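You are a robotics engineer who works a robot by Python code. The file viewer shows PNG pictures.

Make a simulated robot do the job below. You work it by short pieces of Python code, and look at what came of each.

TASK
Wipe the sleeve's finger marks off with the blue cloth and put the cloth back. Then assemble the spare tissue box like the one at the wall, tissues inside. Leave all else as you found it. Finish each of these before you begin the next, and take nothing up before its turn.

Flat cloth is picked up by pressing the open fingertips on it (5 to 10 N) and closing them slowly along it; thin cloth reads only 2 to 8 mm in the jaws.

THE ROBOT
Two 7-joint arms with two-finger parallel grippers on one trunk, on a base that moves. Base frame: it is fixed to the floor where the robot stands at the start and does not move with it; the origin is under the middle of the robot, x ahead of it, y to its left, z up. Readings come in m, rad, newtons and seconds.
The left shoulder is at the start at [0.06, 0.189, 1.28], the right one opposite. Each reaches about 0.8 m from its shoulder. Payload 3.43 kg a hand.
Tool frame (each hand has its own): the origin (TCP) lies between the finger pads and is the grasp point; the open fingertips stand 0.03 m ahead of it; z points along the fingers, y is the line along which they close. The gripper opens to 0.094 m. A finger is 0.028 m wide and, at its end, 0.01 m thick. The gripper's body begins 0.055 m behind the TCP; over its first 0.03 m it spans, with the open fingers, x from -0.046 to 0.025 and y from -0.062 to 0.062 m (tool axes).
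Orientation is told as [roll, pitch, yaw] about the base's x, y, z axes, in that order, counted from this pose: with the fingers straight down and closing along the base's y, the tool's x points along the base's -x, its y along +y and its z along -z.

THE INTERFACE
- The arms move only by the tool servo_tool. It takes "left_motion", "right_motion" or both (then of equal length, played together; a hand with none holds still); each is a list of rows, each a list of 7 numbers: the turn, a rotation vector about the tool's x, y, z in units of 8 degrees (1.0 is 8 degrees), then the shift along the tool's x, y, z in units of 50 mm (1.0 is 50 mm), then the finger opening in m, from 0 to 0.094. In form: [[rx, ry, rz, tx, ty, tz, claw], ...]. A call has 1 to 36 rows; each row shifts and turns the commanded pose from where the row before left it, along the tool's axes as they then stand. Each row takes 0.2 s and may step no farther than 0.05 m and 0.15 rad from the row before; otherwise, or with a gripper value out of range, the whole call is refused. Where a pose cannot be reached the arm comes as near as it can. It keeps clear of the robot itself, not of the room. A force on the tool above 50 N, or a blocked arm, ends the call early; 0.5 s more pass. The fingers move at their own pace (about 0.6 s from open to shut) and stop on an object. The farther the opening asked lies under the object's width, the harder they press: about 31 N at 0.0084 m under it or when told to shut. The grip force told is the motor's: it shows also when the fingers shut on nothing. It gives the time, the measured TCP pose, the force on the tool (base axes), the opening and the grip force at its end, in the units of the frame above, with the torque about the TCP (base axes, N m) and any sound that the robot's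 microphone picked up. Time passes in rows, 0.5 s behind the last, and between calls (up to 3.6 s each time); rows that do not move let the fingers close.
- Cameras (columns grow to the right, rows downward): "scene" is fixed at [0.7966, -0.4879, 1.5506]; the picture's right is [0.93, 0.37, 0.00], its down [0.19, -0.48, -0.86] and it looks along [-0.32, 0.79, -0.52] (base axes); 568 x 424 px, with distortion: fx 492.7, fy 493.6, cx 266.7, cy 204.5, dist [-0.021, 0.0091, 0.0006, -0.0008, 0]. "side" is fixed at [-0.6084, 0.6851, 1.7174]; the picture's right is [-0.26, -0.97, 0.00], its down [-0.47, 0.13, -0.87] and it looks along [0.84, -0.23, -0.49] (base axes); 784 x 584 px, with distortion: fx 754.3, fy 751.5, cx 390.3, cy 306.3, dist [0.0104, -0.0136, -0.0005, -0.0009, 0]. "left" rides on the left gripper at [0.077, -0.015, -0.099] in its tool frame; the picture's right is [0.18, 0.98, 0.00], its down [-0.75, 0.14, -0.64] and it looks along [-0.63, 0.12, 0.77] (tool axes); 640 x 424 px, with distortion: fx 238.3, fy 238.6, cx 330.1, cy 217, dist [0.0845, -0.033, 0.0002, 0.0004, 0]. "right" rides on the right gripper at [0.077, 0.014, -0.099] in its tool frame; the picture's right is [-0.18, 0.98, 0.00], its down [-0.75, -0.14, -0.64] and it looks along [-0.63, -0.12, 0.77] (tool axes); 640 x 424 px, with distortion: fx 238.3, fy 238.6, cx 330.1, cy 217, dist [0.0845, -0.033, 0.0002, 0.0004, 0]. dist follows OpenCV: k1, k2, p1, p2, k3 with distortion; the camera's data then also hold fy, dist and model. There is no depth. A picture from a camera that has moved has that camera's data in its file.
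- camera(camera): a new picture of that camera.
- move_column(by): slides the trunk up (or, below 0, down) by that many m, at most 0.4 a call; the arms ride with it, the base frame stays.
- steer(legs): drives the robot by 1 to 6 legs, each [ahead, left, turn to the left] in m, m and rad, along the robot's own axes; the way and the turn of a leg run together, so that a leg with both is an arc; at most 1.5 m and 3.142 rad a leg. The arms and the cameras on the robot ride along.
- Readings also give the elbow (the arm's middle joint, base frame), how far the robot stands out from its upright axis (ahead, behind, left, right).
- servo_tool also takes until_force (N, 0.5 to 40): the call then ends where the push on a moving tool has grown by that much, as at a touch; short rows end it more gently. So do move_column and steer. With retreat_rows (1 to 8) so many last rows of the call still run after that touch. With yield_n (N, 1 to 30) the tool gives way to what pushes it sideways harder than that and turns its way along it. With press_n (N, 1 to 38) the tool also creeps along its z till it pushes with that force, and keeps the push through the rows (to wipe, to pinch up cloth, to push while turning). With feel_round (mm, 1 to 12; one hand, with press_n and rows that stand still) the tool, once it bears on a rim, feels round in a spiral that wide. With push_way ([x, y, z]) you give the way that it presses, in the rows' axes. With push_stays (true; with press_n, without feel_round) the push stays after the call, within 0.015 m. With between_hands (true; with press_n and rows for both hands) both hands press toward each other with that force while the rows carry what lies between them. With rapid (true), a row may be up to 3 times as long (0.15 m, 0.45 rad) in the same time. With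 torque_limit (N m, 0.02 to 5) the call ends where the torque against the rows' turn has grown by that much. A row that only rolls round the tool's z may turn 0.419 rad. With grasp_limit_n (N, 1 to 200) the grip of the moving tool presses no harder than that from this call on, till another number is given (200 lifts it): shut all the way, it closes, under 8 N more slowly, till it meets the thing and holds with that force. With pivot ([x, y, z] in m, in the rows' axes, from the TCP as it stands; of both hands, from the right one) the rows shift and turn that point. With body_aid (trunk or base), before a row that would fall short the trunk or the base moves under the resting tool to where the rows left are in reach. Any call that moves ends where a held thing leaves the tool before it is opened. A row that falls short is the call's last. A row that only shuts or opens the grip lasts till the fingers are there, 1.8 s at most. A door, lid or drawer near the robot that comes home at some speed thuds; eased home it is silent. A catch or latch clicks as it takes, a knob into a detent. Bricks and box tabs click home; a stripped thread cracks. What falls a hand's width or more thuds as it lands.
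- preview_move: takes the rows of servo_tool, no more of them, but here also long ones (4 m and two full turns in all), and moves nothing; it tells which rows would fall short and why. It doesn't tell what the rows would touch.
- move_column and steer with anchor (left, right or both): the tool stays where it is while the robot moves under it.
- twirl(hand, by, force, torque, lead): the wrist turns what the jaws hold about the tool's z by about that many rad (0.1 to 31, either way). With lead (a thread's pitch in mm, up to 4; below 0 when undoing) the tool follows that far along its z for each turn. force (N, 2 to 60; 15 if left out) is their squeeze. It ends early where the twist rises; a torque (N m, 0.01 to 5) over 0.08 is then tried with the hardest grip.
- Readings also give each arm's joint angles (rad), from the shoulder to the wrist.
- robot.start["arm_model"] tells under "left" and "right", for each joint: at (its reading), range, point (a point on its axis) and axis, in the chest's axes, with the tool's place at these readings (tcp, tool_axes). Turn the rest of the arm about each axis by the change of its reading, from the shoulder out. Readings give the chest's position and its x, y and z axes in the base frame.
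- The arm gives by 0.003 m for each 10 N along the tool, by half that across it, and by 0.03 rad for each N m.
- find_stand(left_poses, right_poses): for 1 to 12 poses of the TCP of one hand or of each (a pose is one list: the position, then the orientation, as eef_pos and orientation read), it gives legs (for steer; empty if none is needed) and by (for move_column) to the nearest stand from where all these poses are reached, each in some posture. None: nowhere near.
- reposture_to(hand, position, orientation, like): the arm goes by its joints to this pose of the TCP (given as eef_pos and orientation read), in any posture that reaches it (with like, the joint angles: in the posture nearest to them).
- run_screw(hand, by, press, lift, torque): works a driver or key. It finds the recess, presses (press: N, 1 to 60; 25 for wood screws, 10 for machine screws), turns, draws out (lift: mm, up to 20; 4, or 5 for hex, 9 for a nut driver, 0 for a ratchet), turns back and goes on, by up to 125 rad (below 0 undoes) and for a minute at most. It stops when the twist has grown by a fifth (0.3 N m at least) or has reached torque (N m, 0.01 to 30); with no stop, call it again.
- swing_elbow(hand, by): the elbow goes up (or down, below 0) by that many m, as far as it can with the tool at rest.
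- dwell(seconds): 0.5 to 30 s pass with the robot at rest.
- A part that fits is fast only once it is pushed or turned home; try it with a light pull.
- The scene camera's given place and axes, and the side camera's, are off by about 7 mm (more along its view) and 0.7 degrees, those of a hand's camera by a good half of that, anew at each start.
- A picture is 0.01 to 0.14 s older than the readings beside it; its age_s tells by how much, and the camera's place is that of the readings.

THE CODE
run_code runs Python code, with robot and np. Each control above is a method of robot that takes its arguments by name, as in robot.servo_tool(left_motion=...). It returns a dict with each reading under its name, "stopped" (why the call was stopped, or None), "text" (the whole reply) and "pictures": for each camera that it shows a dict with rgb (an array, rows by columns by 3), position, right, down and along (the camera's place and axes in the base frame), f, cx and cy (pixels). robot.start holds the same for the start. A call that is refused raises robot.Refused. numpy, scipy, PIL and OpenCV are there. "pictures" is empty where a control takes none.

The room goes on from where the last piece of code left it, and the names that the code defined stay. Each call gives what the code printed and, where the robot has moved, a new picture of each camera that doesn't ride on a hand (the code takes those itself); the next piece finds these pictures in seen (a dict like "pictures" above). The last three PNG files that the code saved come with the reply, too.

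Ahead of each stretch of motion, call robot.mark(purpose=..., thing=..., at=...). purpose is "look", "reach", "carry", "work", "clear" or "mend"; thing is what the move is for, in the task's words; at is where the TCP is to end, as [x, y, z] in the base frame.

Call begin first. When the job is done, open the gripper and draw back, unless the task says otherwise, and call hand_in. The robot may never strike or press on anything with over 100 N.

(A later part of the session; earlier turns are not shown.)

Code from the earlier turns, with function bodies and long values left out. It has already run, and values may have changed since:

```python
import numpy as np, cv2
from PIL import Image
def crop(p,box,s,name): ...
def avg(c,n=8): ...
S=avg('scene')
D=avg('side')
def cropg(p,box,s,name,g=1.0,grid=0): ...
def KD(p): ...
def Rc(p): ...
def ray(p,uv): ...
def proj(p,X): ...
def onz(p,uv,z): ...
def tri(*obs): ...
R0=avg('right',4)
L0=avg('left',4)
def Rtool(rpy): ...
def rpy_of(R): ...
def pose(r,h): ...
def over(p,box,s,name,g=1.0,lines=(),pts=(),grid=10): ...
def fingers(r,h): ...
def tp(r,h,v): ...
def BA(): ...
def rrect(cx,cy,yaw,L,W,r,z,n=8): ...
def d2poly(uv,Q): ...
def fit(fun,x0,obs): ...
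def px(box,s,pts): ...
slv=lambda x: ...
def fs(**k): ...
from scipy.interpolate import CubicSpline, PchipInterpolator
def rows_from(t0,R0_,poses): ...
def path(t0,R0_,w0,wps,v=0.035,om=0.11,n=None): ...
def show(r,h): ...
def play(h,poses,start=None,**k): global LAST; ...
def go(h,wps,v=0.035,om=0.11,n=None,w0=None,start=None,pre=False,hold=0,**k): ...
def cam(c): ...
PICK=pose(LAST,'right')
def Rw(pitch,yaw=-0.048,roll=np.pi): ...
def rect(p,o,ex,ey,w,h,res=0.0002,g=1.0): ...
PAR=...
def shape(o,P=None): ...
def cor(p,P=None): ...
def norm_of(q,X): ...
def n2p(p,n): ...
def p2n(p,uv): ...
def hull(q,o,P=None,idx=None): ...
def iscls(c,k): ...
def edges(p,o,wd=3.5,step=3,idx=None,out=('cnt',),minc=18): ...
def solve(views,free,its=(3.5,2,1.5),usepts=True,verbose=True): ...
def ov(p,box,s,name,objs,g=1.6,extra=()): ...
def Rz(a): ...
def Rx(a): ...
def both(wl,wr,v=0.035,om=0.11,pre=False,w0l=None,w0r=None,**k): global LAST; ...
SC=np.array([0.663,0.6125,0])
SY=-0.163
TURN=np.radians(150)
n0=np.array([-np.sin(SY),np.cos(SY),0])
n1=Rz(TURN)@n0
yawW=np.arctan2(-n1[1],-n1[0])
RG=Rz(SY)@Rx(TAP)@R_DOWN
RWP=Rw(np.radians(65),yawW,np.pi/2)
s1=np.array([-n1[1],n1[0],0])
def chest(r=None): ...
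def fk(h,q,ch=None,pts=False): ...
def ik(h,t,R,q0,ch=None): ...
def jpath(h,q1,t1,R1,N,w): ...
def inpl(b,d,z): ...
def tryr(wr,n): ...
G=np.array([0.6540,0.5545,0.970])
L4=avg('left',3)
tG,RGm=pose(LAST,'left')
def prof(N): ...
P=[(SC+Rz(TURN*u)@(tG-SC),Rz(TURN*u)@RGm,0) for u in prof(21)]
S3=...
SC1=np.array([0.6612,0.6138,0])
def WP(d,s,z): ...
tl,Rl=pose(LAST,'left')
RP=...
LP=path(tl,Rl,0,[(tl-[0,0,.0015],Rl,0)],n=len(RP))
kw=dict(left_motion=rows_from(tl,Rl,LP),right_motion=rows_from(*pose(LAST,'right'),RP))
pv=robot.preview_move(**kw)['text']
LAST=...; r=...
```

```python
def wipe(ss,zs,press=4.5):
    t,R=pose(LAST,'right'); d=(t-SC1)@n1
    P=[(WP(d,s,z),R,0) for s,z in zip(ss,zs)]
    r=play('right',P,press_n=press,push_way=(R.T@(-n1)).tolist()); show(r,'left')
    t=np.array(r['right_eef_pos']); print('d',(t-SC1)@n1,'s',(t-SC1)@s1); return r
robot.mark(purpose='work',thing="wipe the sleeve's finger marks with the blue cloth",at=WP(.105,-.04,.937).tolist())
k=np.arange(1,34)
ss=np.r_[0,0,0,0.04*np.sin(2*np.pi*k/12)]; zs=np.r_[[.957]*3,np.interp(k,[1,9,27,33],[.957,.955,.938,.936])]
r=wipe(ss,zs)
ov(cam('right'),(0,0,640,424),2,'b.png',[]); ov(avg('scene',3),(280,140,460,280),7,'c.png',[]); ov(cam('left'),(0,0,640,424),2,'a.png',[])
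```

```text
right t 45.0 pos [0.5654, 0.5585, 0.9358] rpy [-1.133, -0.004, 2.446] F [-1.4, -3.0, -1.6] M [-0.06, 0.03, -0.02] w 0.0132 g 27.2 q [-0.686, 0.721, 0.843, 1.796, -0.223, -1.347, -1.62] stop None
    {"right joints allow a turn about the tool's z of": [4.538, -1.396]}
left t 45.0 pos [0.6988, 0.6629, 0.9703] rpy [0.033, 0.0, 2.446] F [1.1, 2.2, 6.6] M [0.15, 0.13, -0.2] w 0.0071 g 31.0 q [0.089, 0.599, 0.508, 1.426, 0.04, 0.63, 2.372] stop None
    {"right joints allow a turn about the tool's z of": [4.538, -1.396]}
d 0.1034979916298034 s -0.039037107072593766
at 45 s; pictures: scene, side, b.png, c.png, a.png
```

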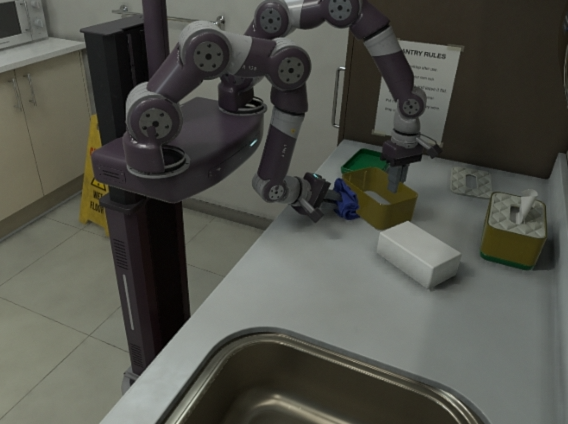

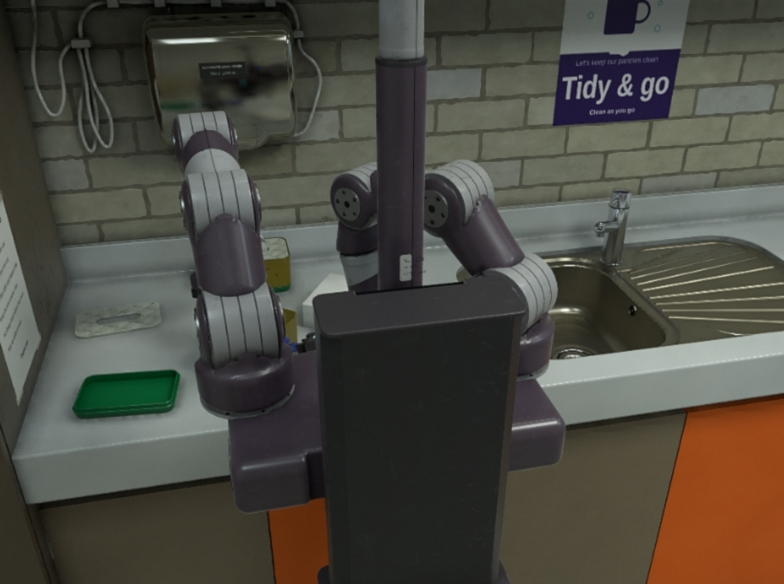

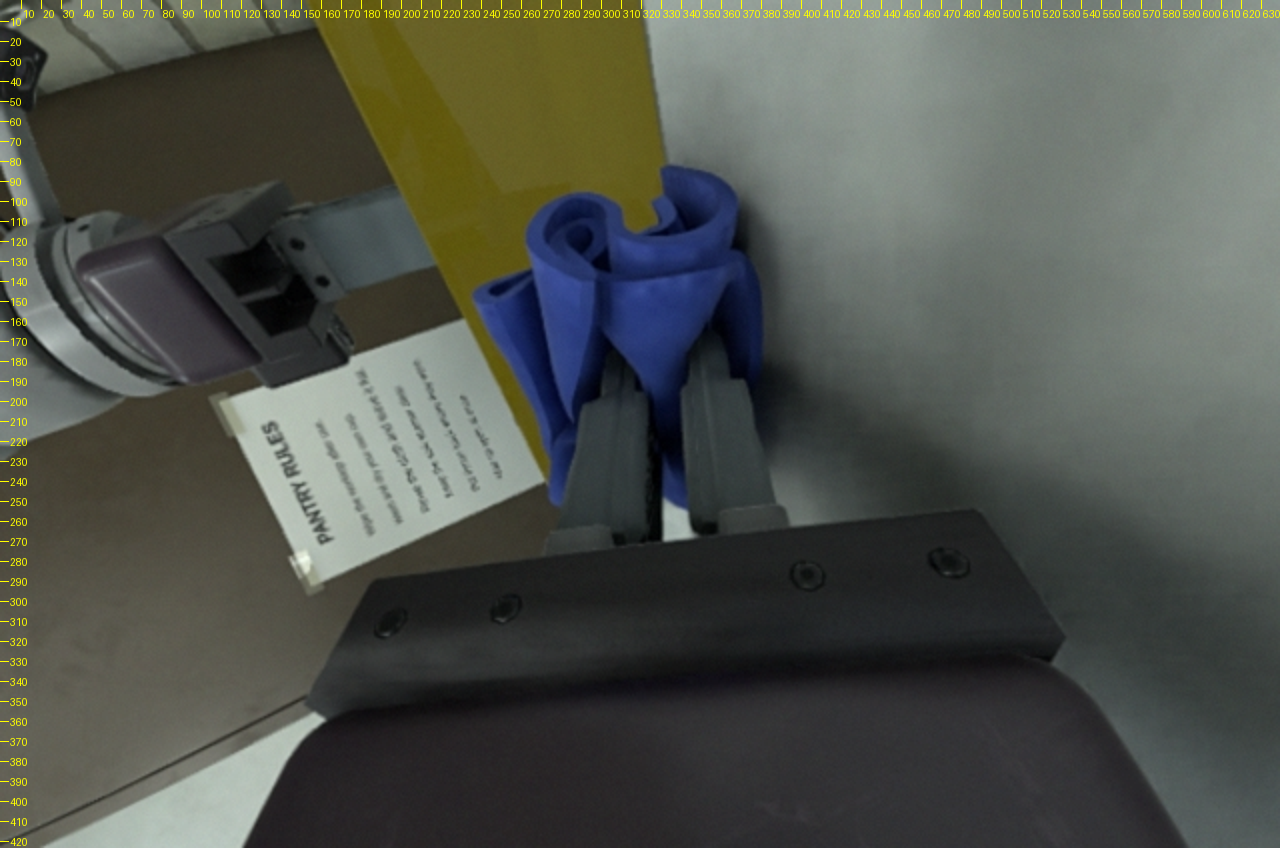

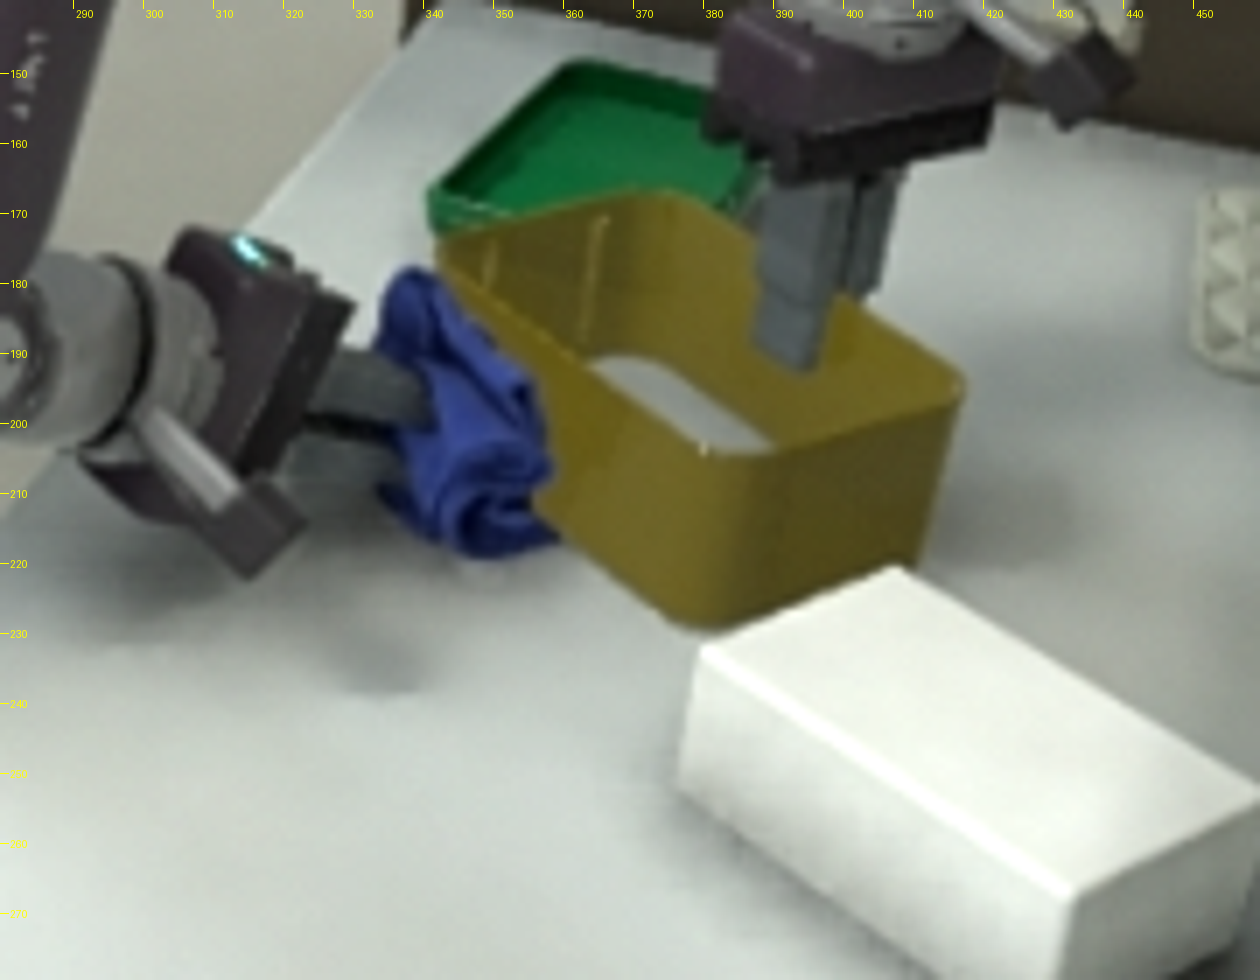

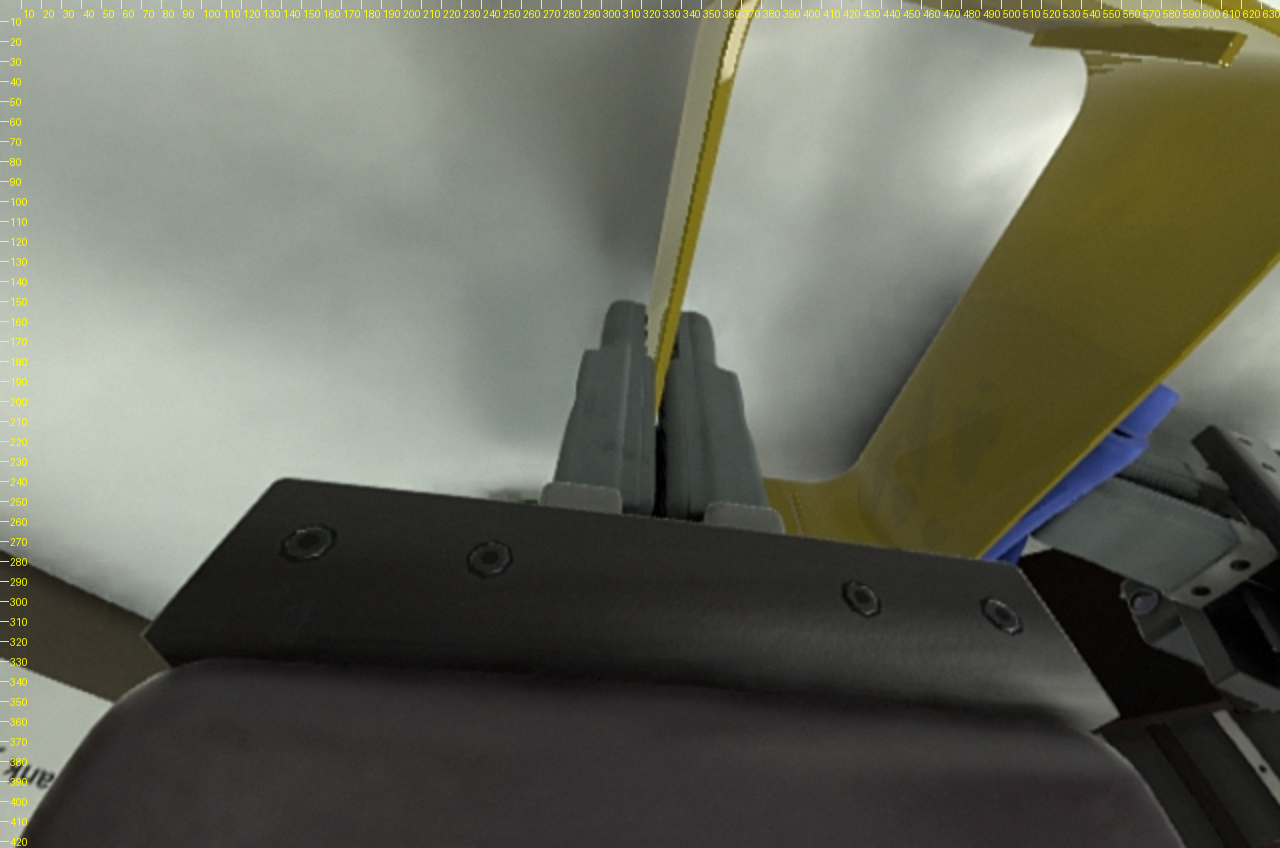

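```python
kk=np.arange(1,19); sp=PchipInterpolator([0,2,7,12,18],[-.04,-.05,.015,-.05,.04])
r=wipe(sp(kk),np.interp(kk,[0,2,7,12,18],[.936,.944,.952,.958,.955]))
RB=Rw(np.radians(60),yawW-0.1,np.pi/2)
wps=[(WP(.15,.04,.985),RWP,0),(WP(.20,.05,1.07),RB,0)]
go('right',wps,pre=True)
robot.mark(purpose='carry',thing='blue cloth back to its place',at=PICK[0].tolist())
r=go('right',wps,v=0.03)
R8=avg('right',6); R8['id']='R8'; S4=avg('scene',8); S4['id']='S4'
ov(R8,(0,0,640,424),2,'b.png',[]); ov(S4,(280,140,460,280),7,'c.png',[])
Image.fromarray(np.vstack([rect(p,WP(.058,0,.937),s1,[0,0,-1],0.2,0.09,g=2.2) for p in (S3,S4,R8)])).save('a.png')
```

```text
right t 49.5 pos [0.6264, 0.5095, 0.9529] rpy [-1.134, -0.004, 2.452] F [-4.4, -2.3, -0.4] M [-0.08, 0.02, 0.04] w 0.0132 g 28.1 q [-0.401, 0.677, 0.787, 1.772, -0.511, -1.216, -1.616] stop None
    {"right joints allow a turn about the tool's z of": [4.538, -1.396]}
left t 49.5 pos [0.7, 0.6629, 0.9706] rpy [0.031, 0.004, 2.466] F [5.9, 2.3, 3.9] M [0.1, 0.13, 0.34] w 0.0071 g 30.7 q [0.089, 0.597, 0.51, 1.426, 0.045, 0.625, 2.388] stop None
    {"right joints allow a turn about the tool's z of": [4.538, -1.396]}
d 0.10272638304912896 s 0.039202298729075186
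7 every row is in reach
right t 51.7 pos [0.5731, 0.4283, 1.0704] rpy [-1.059, 0.001, 2.358] F [0.5, 0.2, 0.0] M [0.06, -0.1, 0.01] w 0.0132 g 27.4 q [-0.195, 0.141, 0.712, 2.306, -0.634, -1.073, -1.585] stop None
    {"right joints allow a turn about the tool's z of": [4.538, -1.571]}
at 52 s; pictures: scene, side, b.png, c.png, a.png
```

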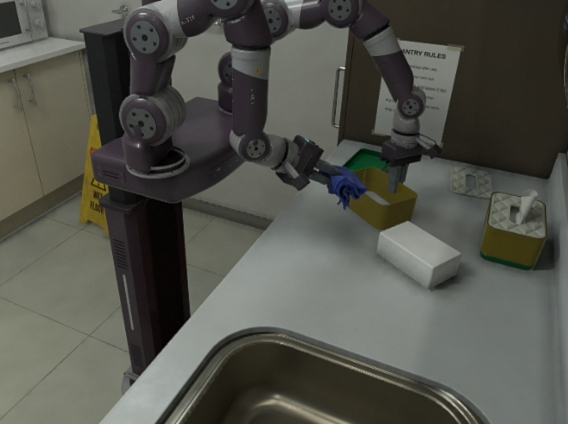

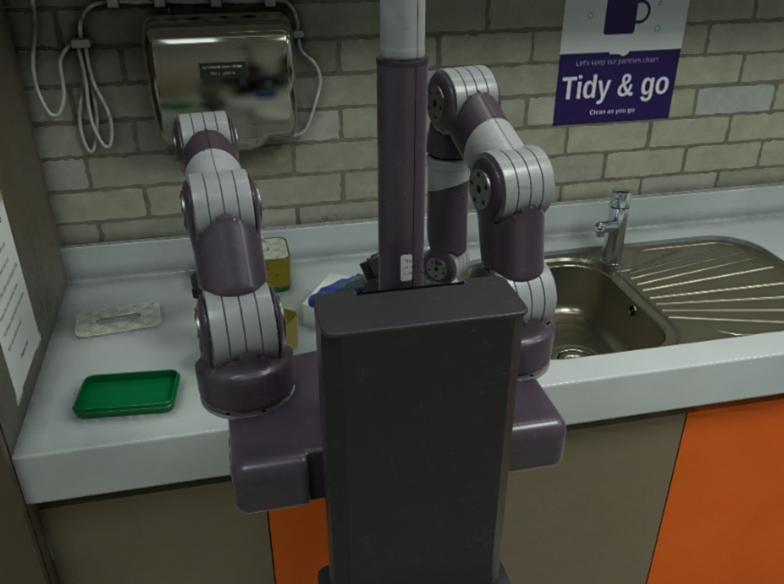

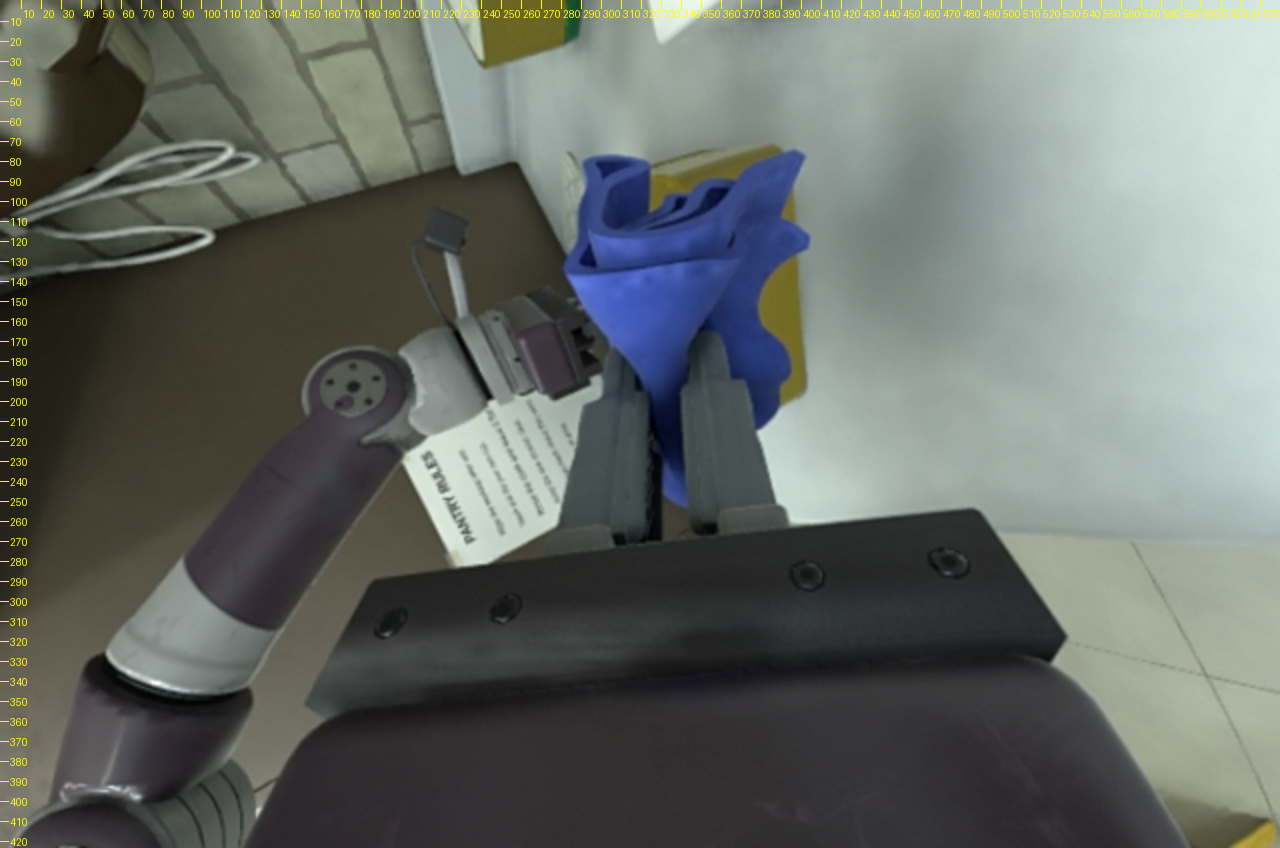

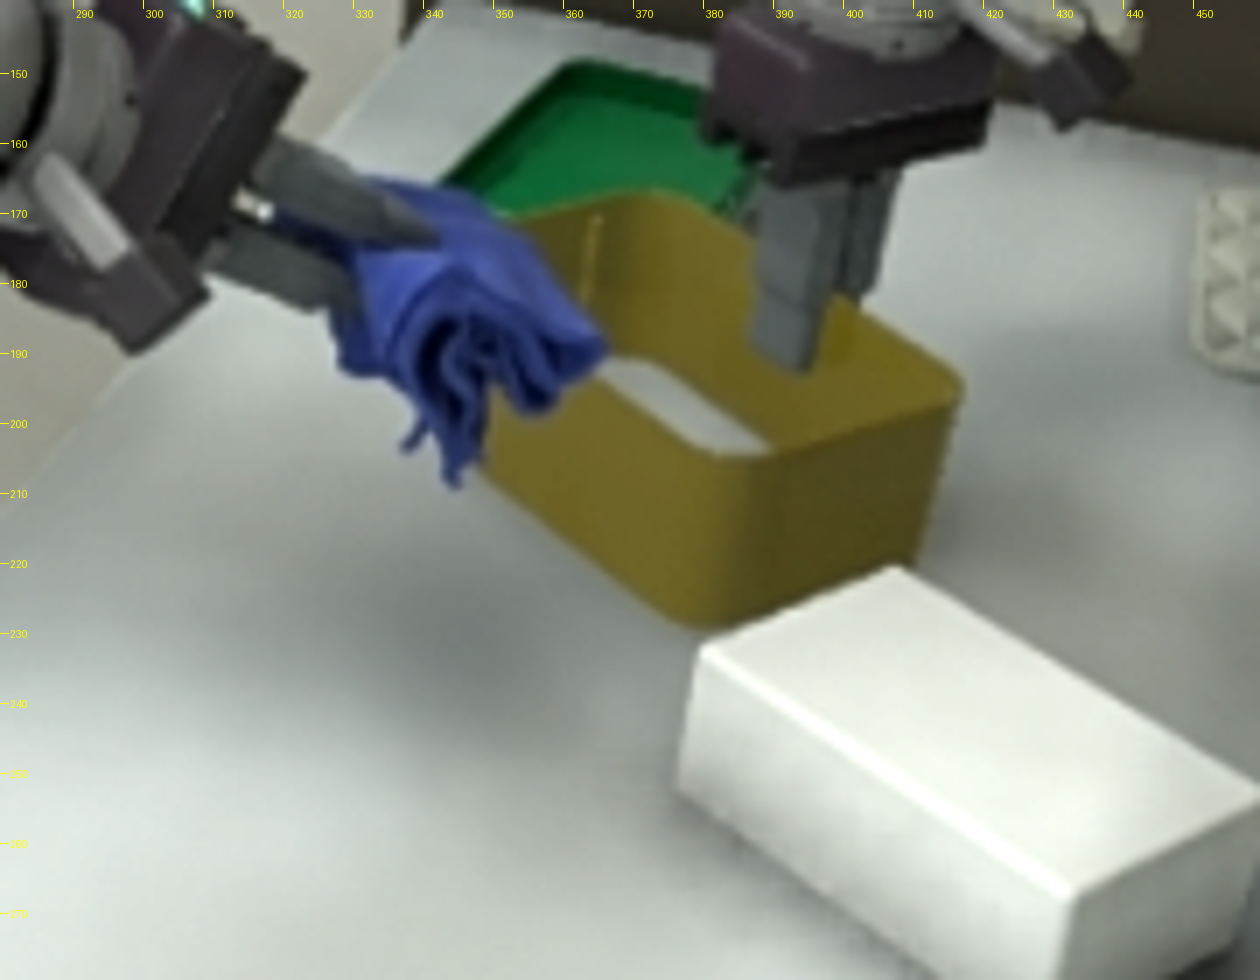

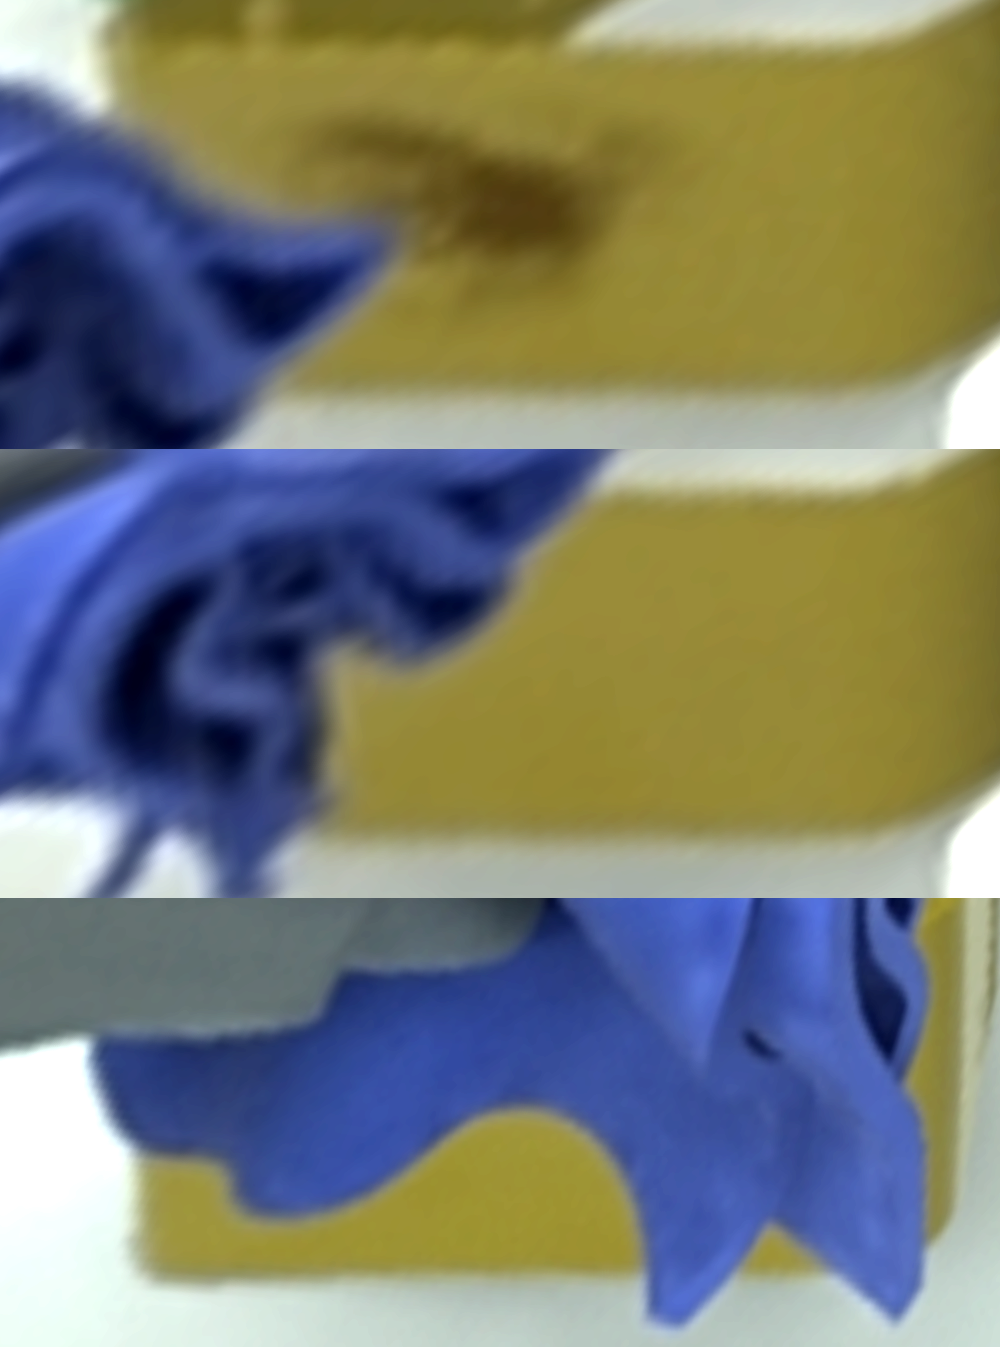

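```python
tA=PICK[0]+[0,-0.012,0.085]
qh,e_=ik('right',tA,PICK[1],np.array([.7,.2,.6,1.9,0,.4,2.5])); print(qh,e_)
JP=jpath('right',qh,tA,PICK[1],12,0); print(np.array([p[0]+0.08*p[1][:,2] for p in JP]))
e0=np.array([np.cos(SY),np.sin(SY),0])
Image.fromarray(np.vstack([rect(S,SC+0.088*e0+[0,0,.937],n0,[0,0,-1],0.14,0.09,g=2.0),rect(D,SC-0.088*e0+[0,0,.937],n0,[0,0,-1],0.14,0.09,g=2.0)])).save('b.png')
r=robot.reposture_to(hand='right',position=tA.tolist(),orientation=rpy_of(PICK[1]).tolist(),like=qh.tolist()); LAST=r; show(r,'right')
S5=avg('scene',10); S5['id']='S5'; R9=cam('right')
Image.fromarray(np.vstack([rect(p,WP(.058,0,.937),s1,[0,0,-1],0.2,0.09,g=2.2) for p in (S3,S5)])).save('a.png')
ov(R9,(0,0,640,424),2,'c.png',[])
```

```text
[0.738  0.165  0.589  1.9347 0.0016 0.4498 2.5038] 2.9558868362902188e-05
[[0.6329 0.4581 1.0229]
 [0.6499 0.417  1.0073]
 [0.665  0.3528 0.9868]
 [0.6671 0.2886 0.9697]
 [0.6571 0.228  0.9561]
 [0.6366 0.1739 0.9457]
 [0.6079 0.1288 0.9385]
 [0.5742 0.0939 0.9347]
 [0.5384 0.0699 0.9341]
 [0.5035 0.056  0.9369]
 [0.482  0.0518 0.9408]
 [0.472  0.0511 0.9434]]
Traceback (most recent call last):
  File "code29", line 7, in <module>
    r=robot.reposture_to(hand='right',position=tA.tolist(),orientation=rpy_of(PICK[1]).tolist(),like=qh.tolist()); LAST=r; show(r,'right')
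Refused: it found no way there; nothing moved
at 52 s; pictures: scene, side, b.png
```

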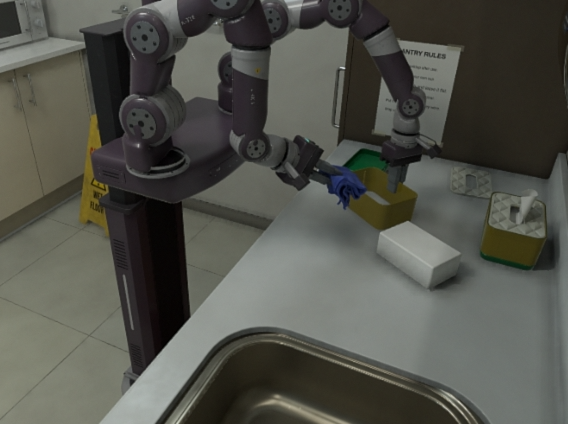

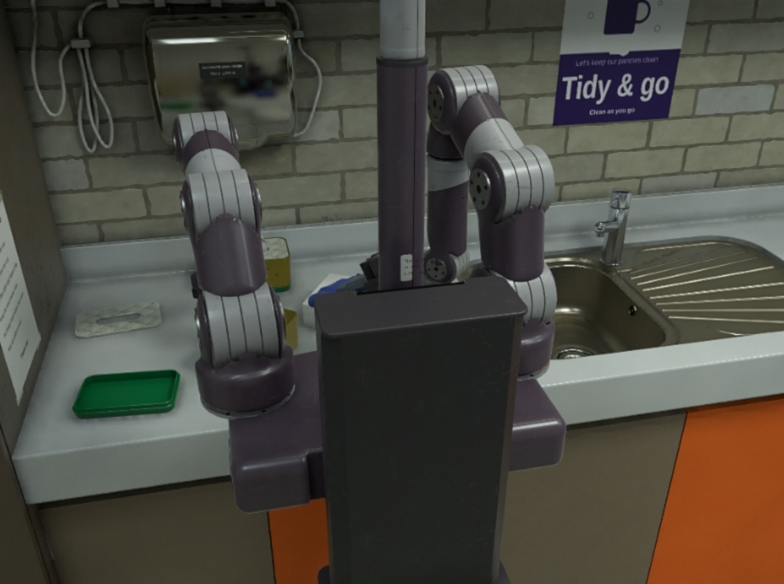

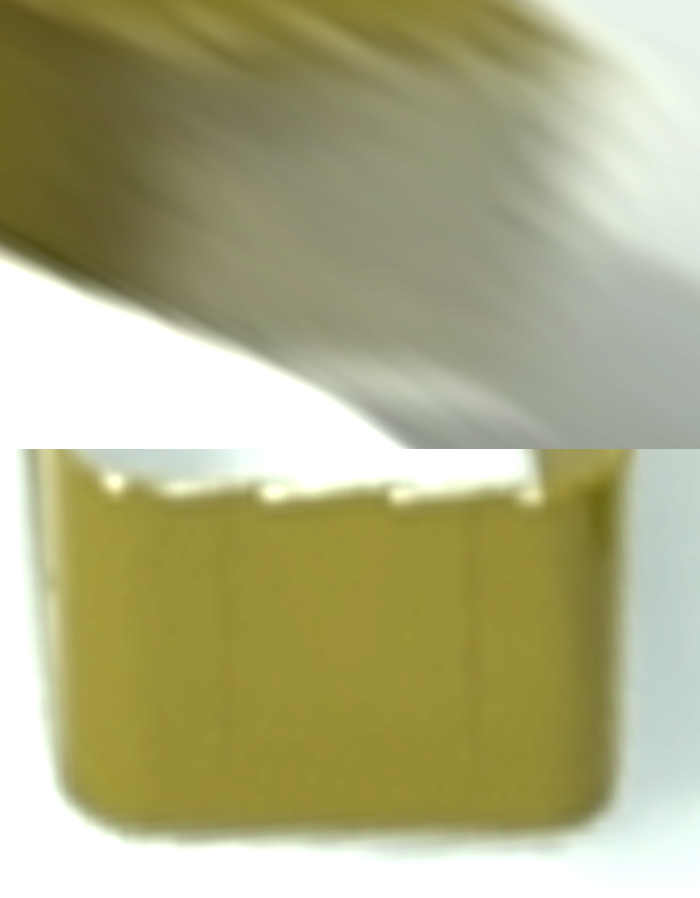

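```python
tA=PICK[0]+[0,-0.012,0.095]
qh,e_=ik('right',tA,PICK[1],np.array([.7,.2,.6,1.9,0,.4,2.5]))
JP=jpath('right',qh,tA,PICK[1],36,0); rows=rows_from(*pose(LAST,'right'),JP)
print(np.linalg.norm(np.array(rows)[:,:3],axis=1).max()*np.radians(8))
print(robot.preview_move(right_motion=rows)['text'])
```

```text
0.1689723177943221
right hand would fall short: row 30, 31, 32, 33, 34, 35, 36 (row 30: joint 5 at its end (1 is at the shoulder); short by 0.005 m and 0.07 rad; another posture of the arm reaches the last pose; with body_aid the robot looks for a place from which the rows are in reach)
at 52 s; pictures: scene, side
```

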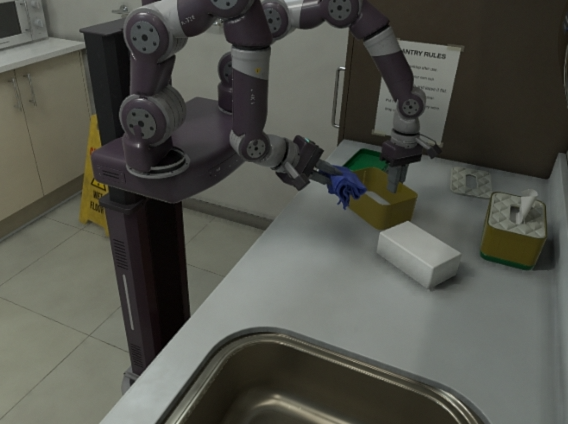

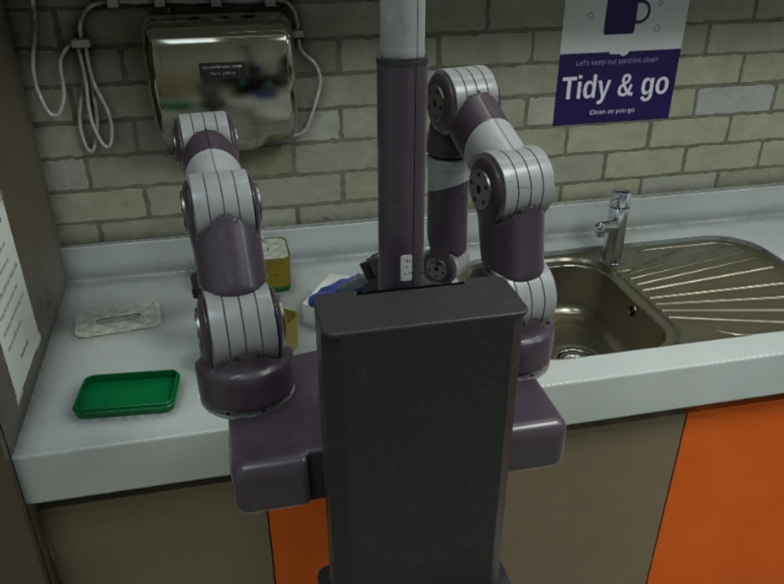

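```python
def stage2(t0,yaw0,t1,yaw1,N): return [(t0+(t1-t0)*u,Rtool([0,0,yaw0+(yaw1-yaw0)*u]),0) for u in prof(N)]
YF=2.992-2*np.pi
for tm,ym in [((0.56,0.22,1.05),0.6),((0.60,0.24,1.05),0.6),((0.60,0.24,1.05),1.0),((0.63,0.24,1.06),0.6),((0.56,0.22,1.05),1.3)]:
    tm=np.array(tm); Rm=Rtool([0,0,ym]); qm,_=ik('right',tm,Rm,np.array([.1,.2,.6,1.9,0,.4,-.8]))
    JP=jpath('right',qm,tm,Rm,17,0); rows=rows_from(*pose(LAST,'right'),JP+stage2(tm,ym,tA,YF,16))
    print(tm,ym,qm,round(np.linalg.norm(np.array(rows)[:17,:3],axis=1).max()*np.radians(8),3),robot.preview_move(right_motion=rows)['text'][:160])
```

```text
[0.56 0.22 1.05] 0.6 [ 0.114   0.1168  0.5454  1.9422 -0.0026  0.5373 -0.7597] 0.138 every row is in reach
[0.6  0.24 1.05] 0.6 [ 0.0389  0.2228  0.5079  1.8074 -0.0024  0.6037 -0.6849] 0.138 every row is in reach
[0.6  0.24 1.05] 1.0 [ 0.0389  0.2229  0.5077  1.8075 -0.0024  0.6036 -1.0849] 0.117 every row is in reach
[0.63 0.24 1.06] 0.6 [ 0.032   0.2953  0.4593  1.6988 -0.0021  0.6883 -0.6783] 0.139 every row is in reach
[0.56 0.22 1.05] 1.3 [ 0.114   0.1171  0.5449  1.9424 -0.0026  0.5372 -1.4597] 0.103 every row is in reach
at 52 s; pictures: scene, side
```

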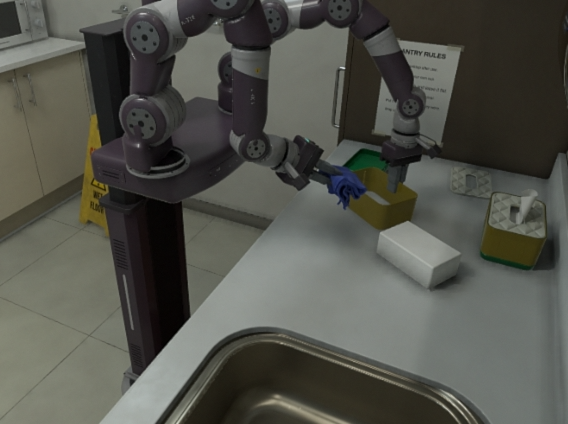

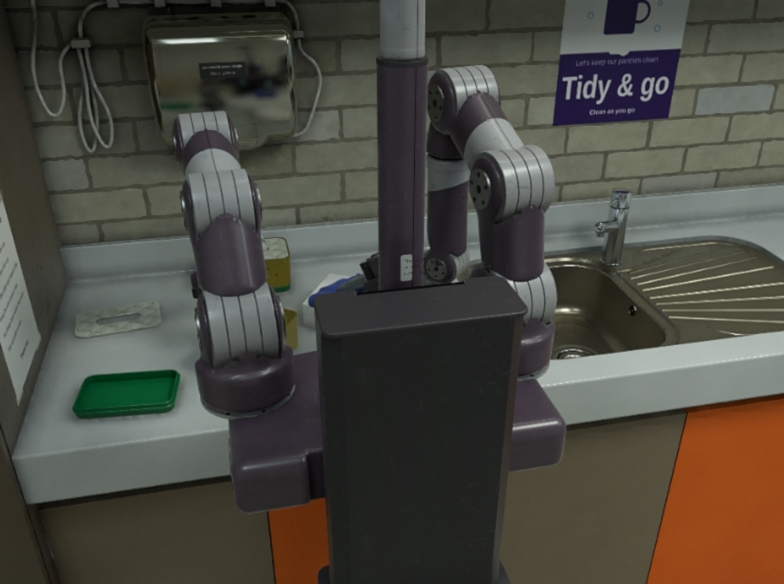

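```python
tm=np.array((0.56,0.22,1.05)); ym=0.6; Rm=Rtool([0,0,ym]); qm,_=ik('right',tm,Rm,np.array([.1,.2,.6,1.9,0,.4,-.8]))
JP=jpath('right',qm,tm,Rm,17,0); print(np.array([p[0]+0.08*p[1][:,2] for p in JP])[::2])
r=play('right',JP)
S5=avg('scene',10); S5['id']='S5'; R9=cam('right')
Image.fromarray(np.vstack([rect(p,WP(.058,0,.937),s1,[0,0,-1],0.2,0.09,g=2.2) for p in (S3,S5)])).save('a.png')
ov(R9,(0,0,640,424),2,'c.png',[]); ov(S5,(250,150,400,280),7,'b.png',[])
```

```text
[[0.627  0.4698 1.0259]
 [0.6461 0.4279 1.0021]
 [0.6583 0.3757 0.9798]
 [0.6584 0.3259 0.9641]
 [0.6475 0.2827 0.9547]
 [0.6276 0.2494 0.9513]
 [0.602  0.2283 0.9539]
 [0.5739 0.2197 0.9629]
 [0.56   0.22   0.97  ]]
right t 56.6 pos [0.5611, 0.2188, 1.0523] rpy [-0.004, 0.014, 0.602] F [0.1, -0.1, 0.7] M [-0.1, -0.06, 0.17] w 0.013 g 26.1 q [0.117, 0.178, 0.405, 2.025, -0.024, 0.541, -0.749] stop None
    {"right joints allow a turn about the tool's z of": [3.665, -2.094]}
at 57 s; pictures: scene, side, a.png, c.png, b.png
```

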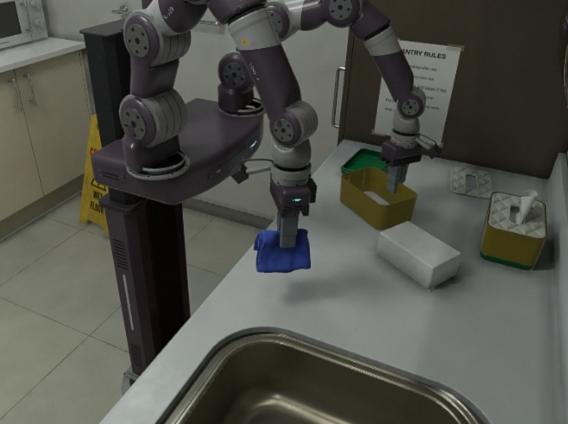

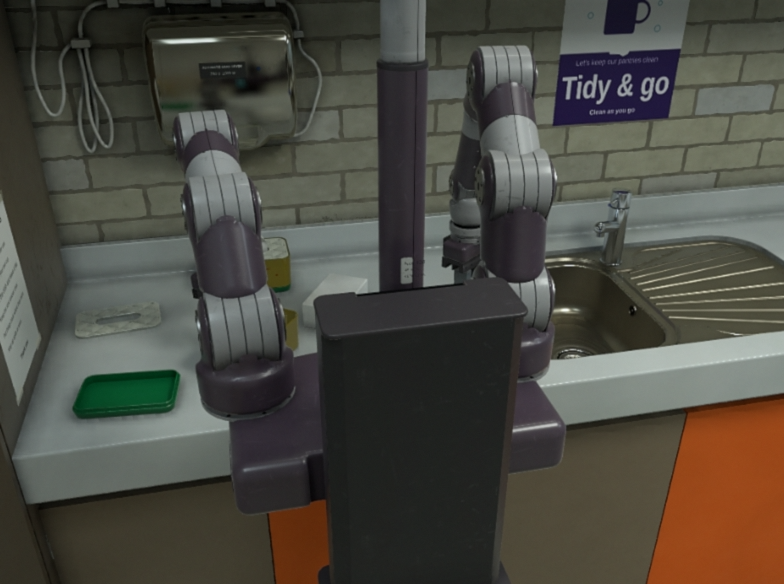

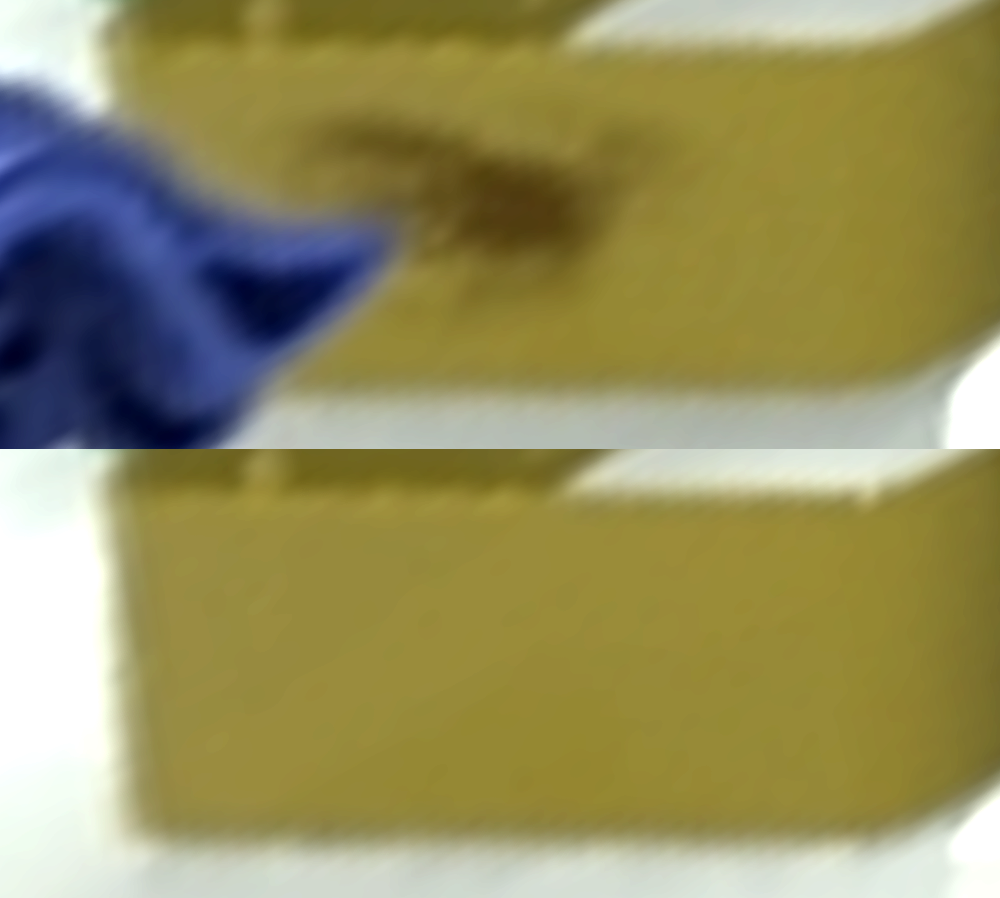

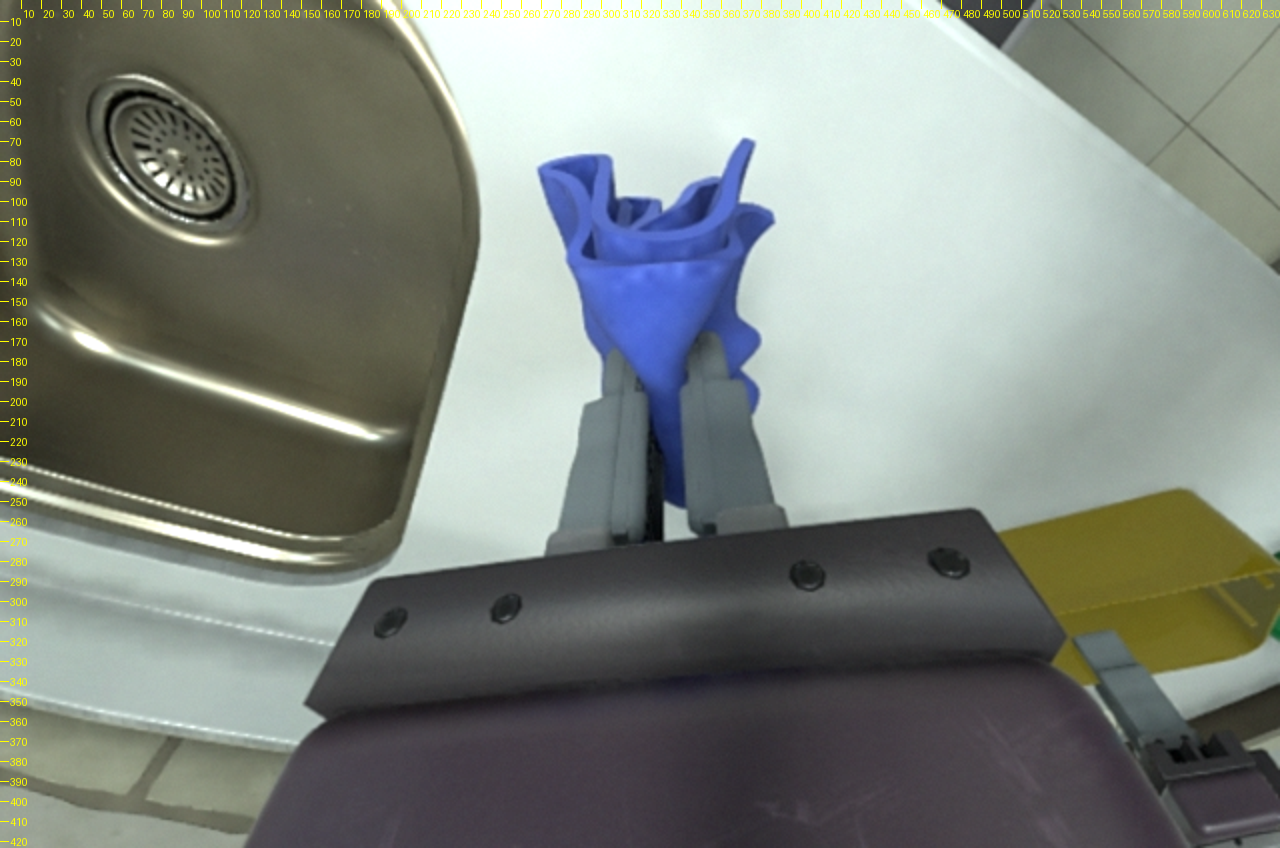

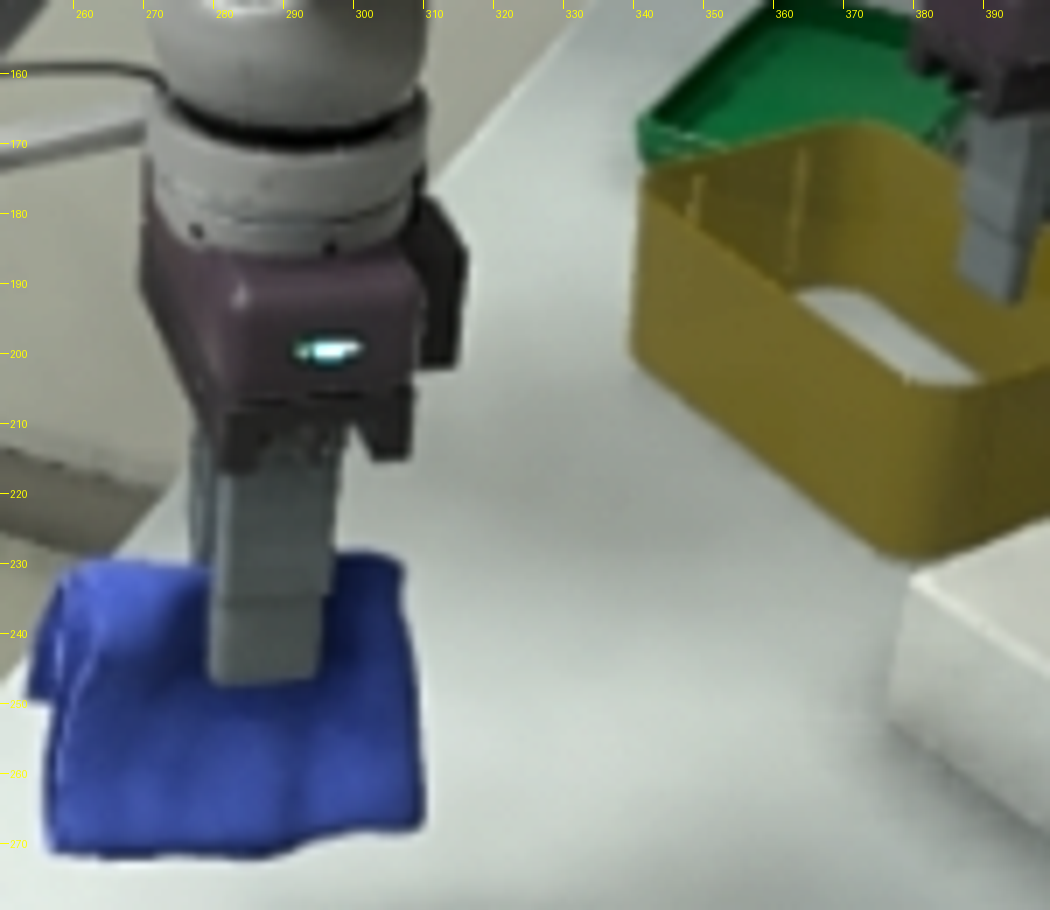

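```python
tr,Rr=pose(LAST,'right'); tl,Rl=pose(LAST,'left')
tA=PICK[0]+[0,0,0.062]
N=30
RP=stage2(tr,0.602,tA,YF,N)
LP=[(tl+[0,0,.001],Rl,0.03)]*3+path(tl,Rl,0.03,[(tl-0.05*Rl[:,2],Rl,0.03),(tl+[0,0,0.095],Rtool([0,0,1.3]),0.094)],n=N-3)
kw=dict(left_motion=rows_from(tl,Rl,LP),right_motion=rows_from(tr,Rr,RP))
pv=robot.preview_move(**kw)['text']; print(pv)
if 'every row' in pv:
    r=robot.servo_tool(**kw); LAST=r; show(r,'left'); show(r,'right')
    L6=avg('left',4); L6['id']='L6'; R10=cam('right'); S6=avg('scene',4); S6['id']='S6'
    ov(L6,(0,0,640,424),2,'a.png',[]); ov(R10,(0,0,640,424),2,'b.png',[]); ov(S6,(135,220,285,380),7,'c.png',[])
print('door',tri((cor(L0),(260,60.5)),(cor(R0),(376,68))),tri((cor(L0),(359,88)),(cor(R0),(490,49))))
```

```text
every row is in reach
left t 63.7 pos [0.6984, 0.6604, 1.0632] rpy [0.006, 0.001, 1.296] F [-0.4, 0.4, -0.7] M [-0.01, -0.04, -0.03] w 0.0939 g 0.0 q [0.072, 0.445, 0.363, 1.525, -0.003, 0.812, 1.272] stop None
    {"left joints allow a turn about the tool's z of": [4.189, -1.745], "right joints allow a turn about the tool's z of": [0.524, -5.411]}
right t 63.7 pos [0.473, 0.0637, 0.9964] rpy [-0.005, 0.002, 2.991] F [0.2, 0.3, 0.0] M [0.04, -0.01, 0.2] w 0.0121 g 24.4 q [0.721, 0.265, 0.506, 2.028, 0.019, 0.339, 2.506] stop None
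    {"left joints allow a turn about the tool's z of": [4.189, -1.745], "right joints allow a turn about the tool's z of": [0.524, -5.411]}
door (array([0.4687, 0.1997, 0.0573]), [array([ 0. , -1.1]), array([0.1, 1.1])]) (array([0.4896, 0.625 , 0.062 ]), [array([ 0. , -0.2]), array([-0. ,  0.2])])
at 64 s; pictures: scene, side, a.png, b.png, c.png
```

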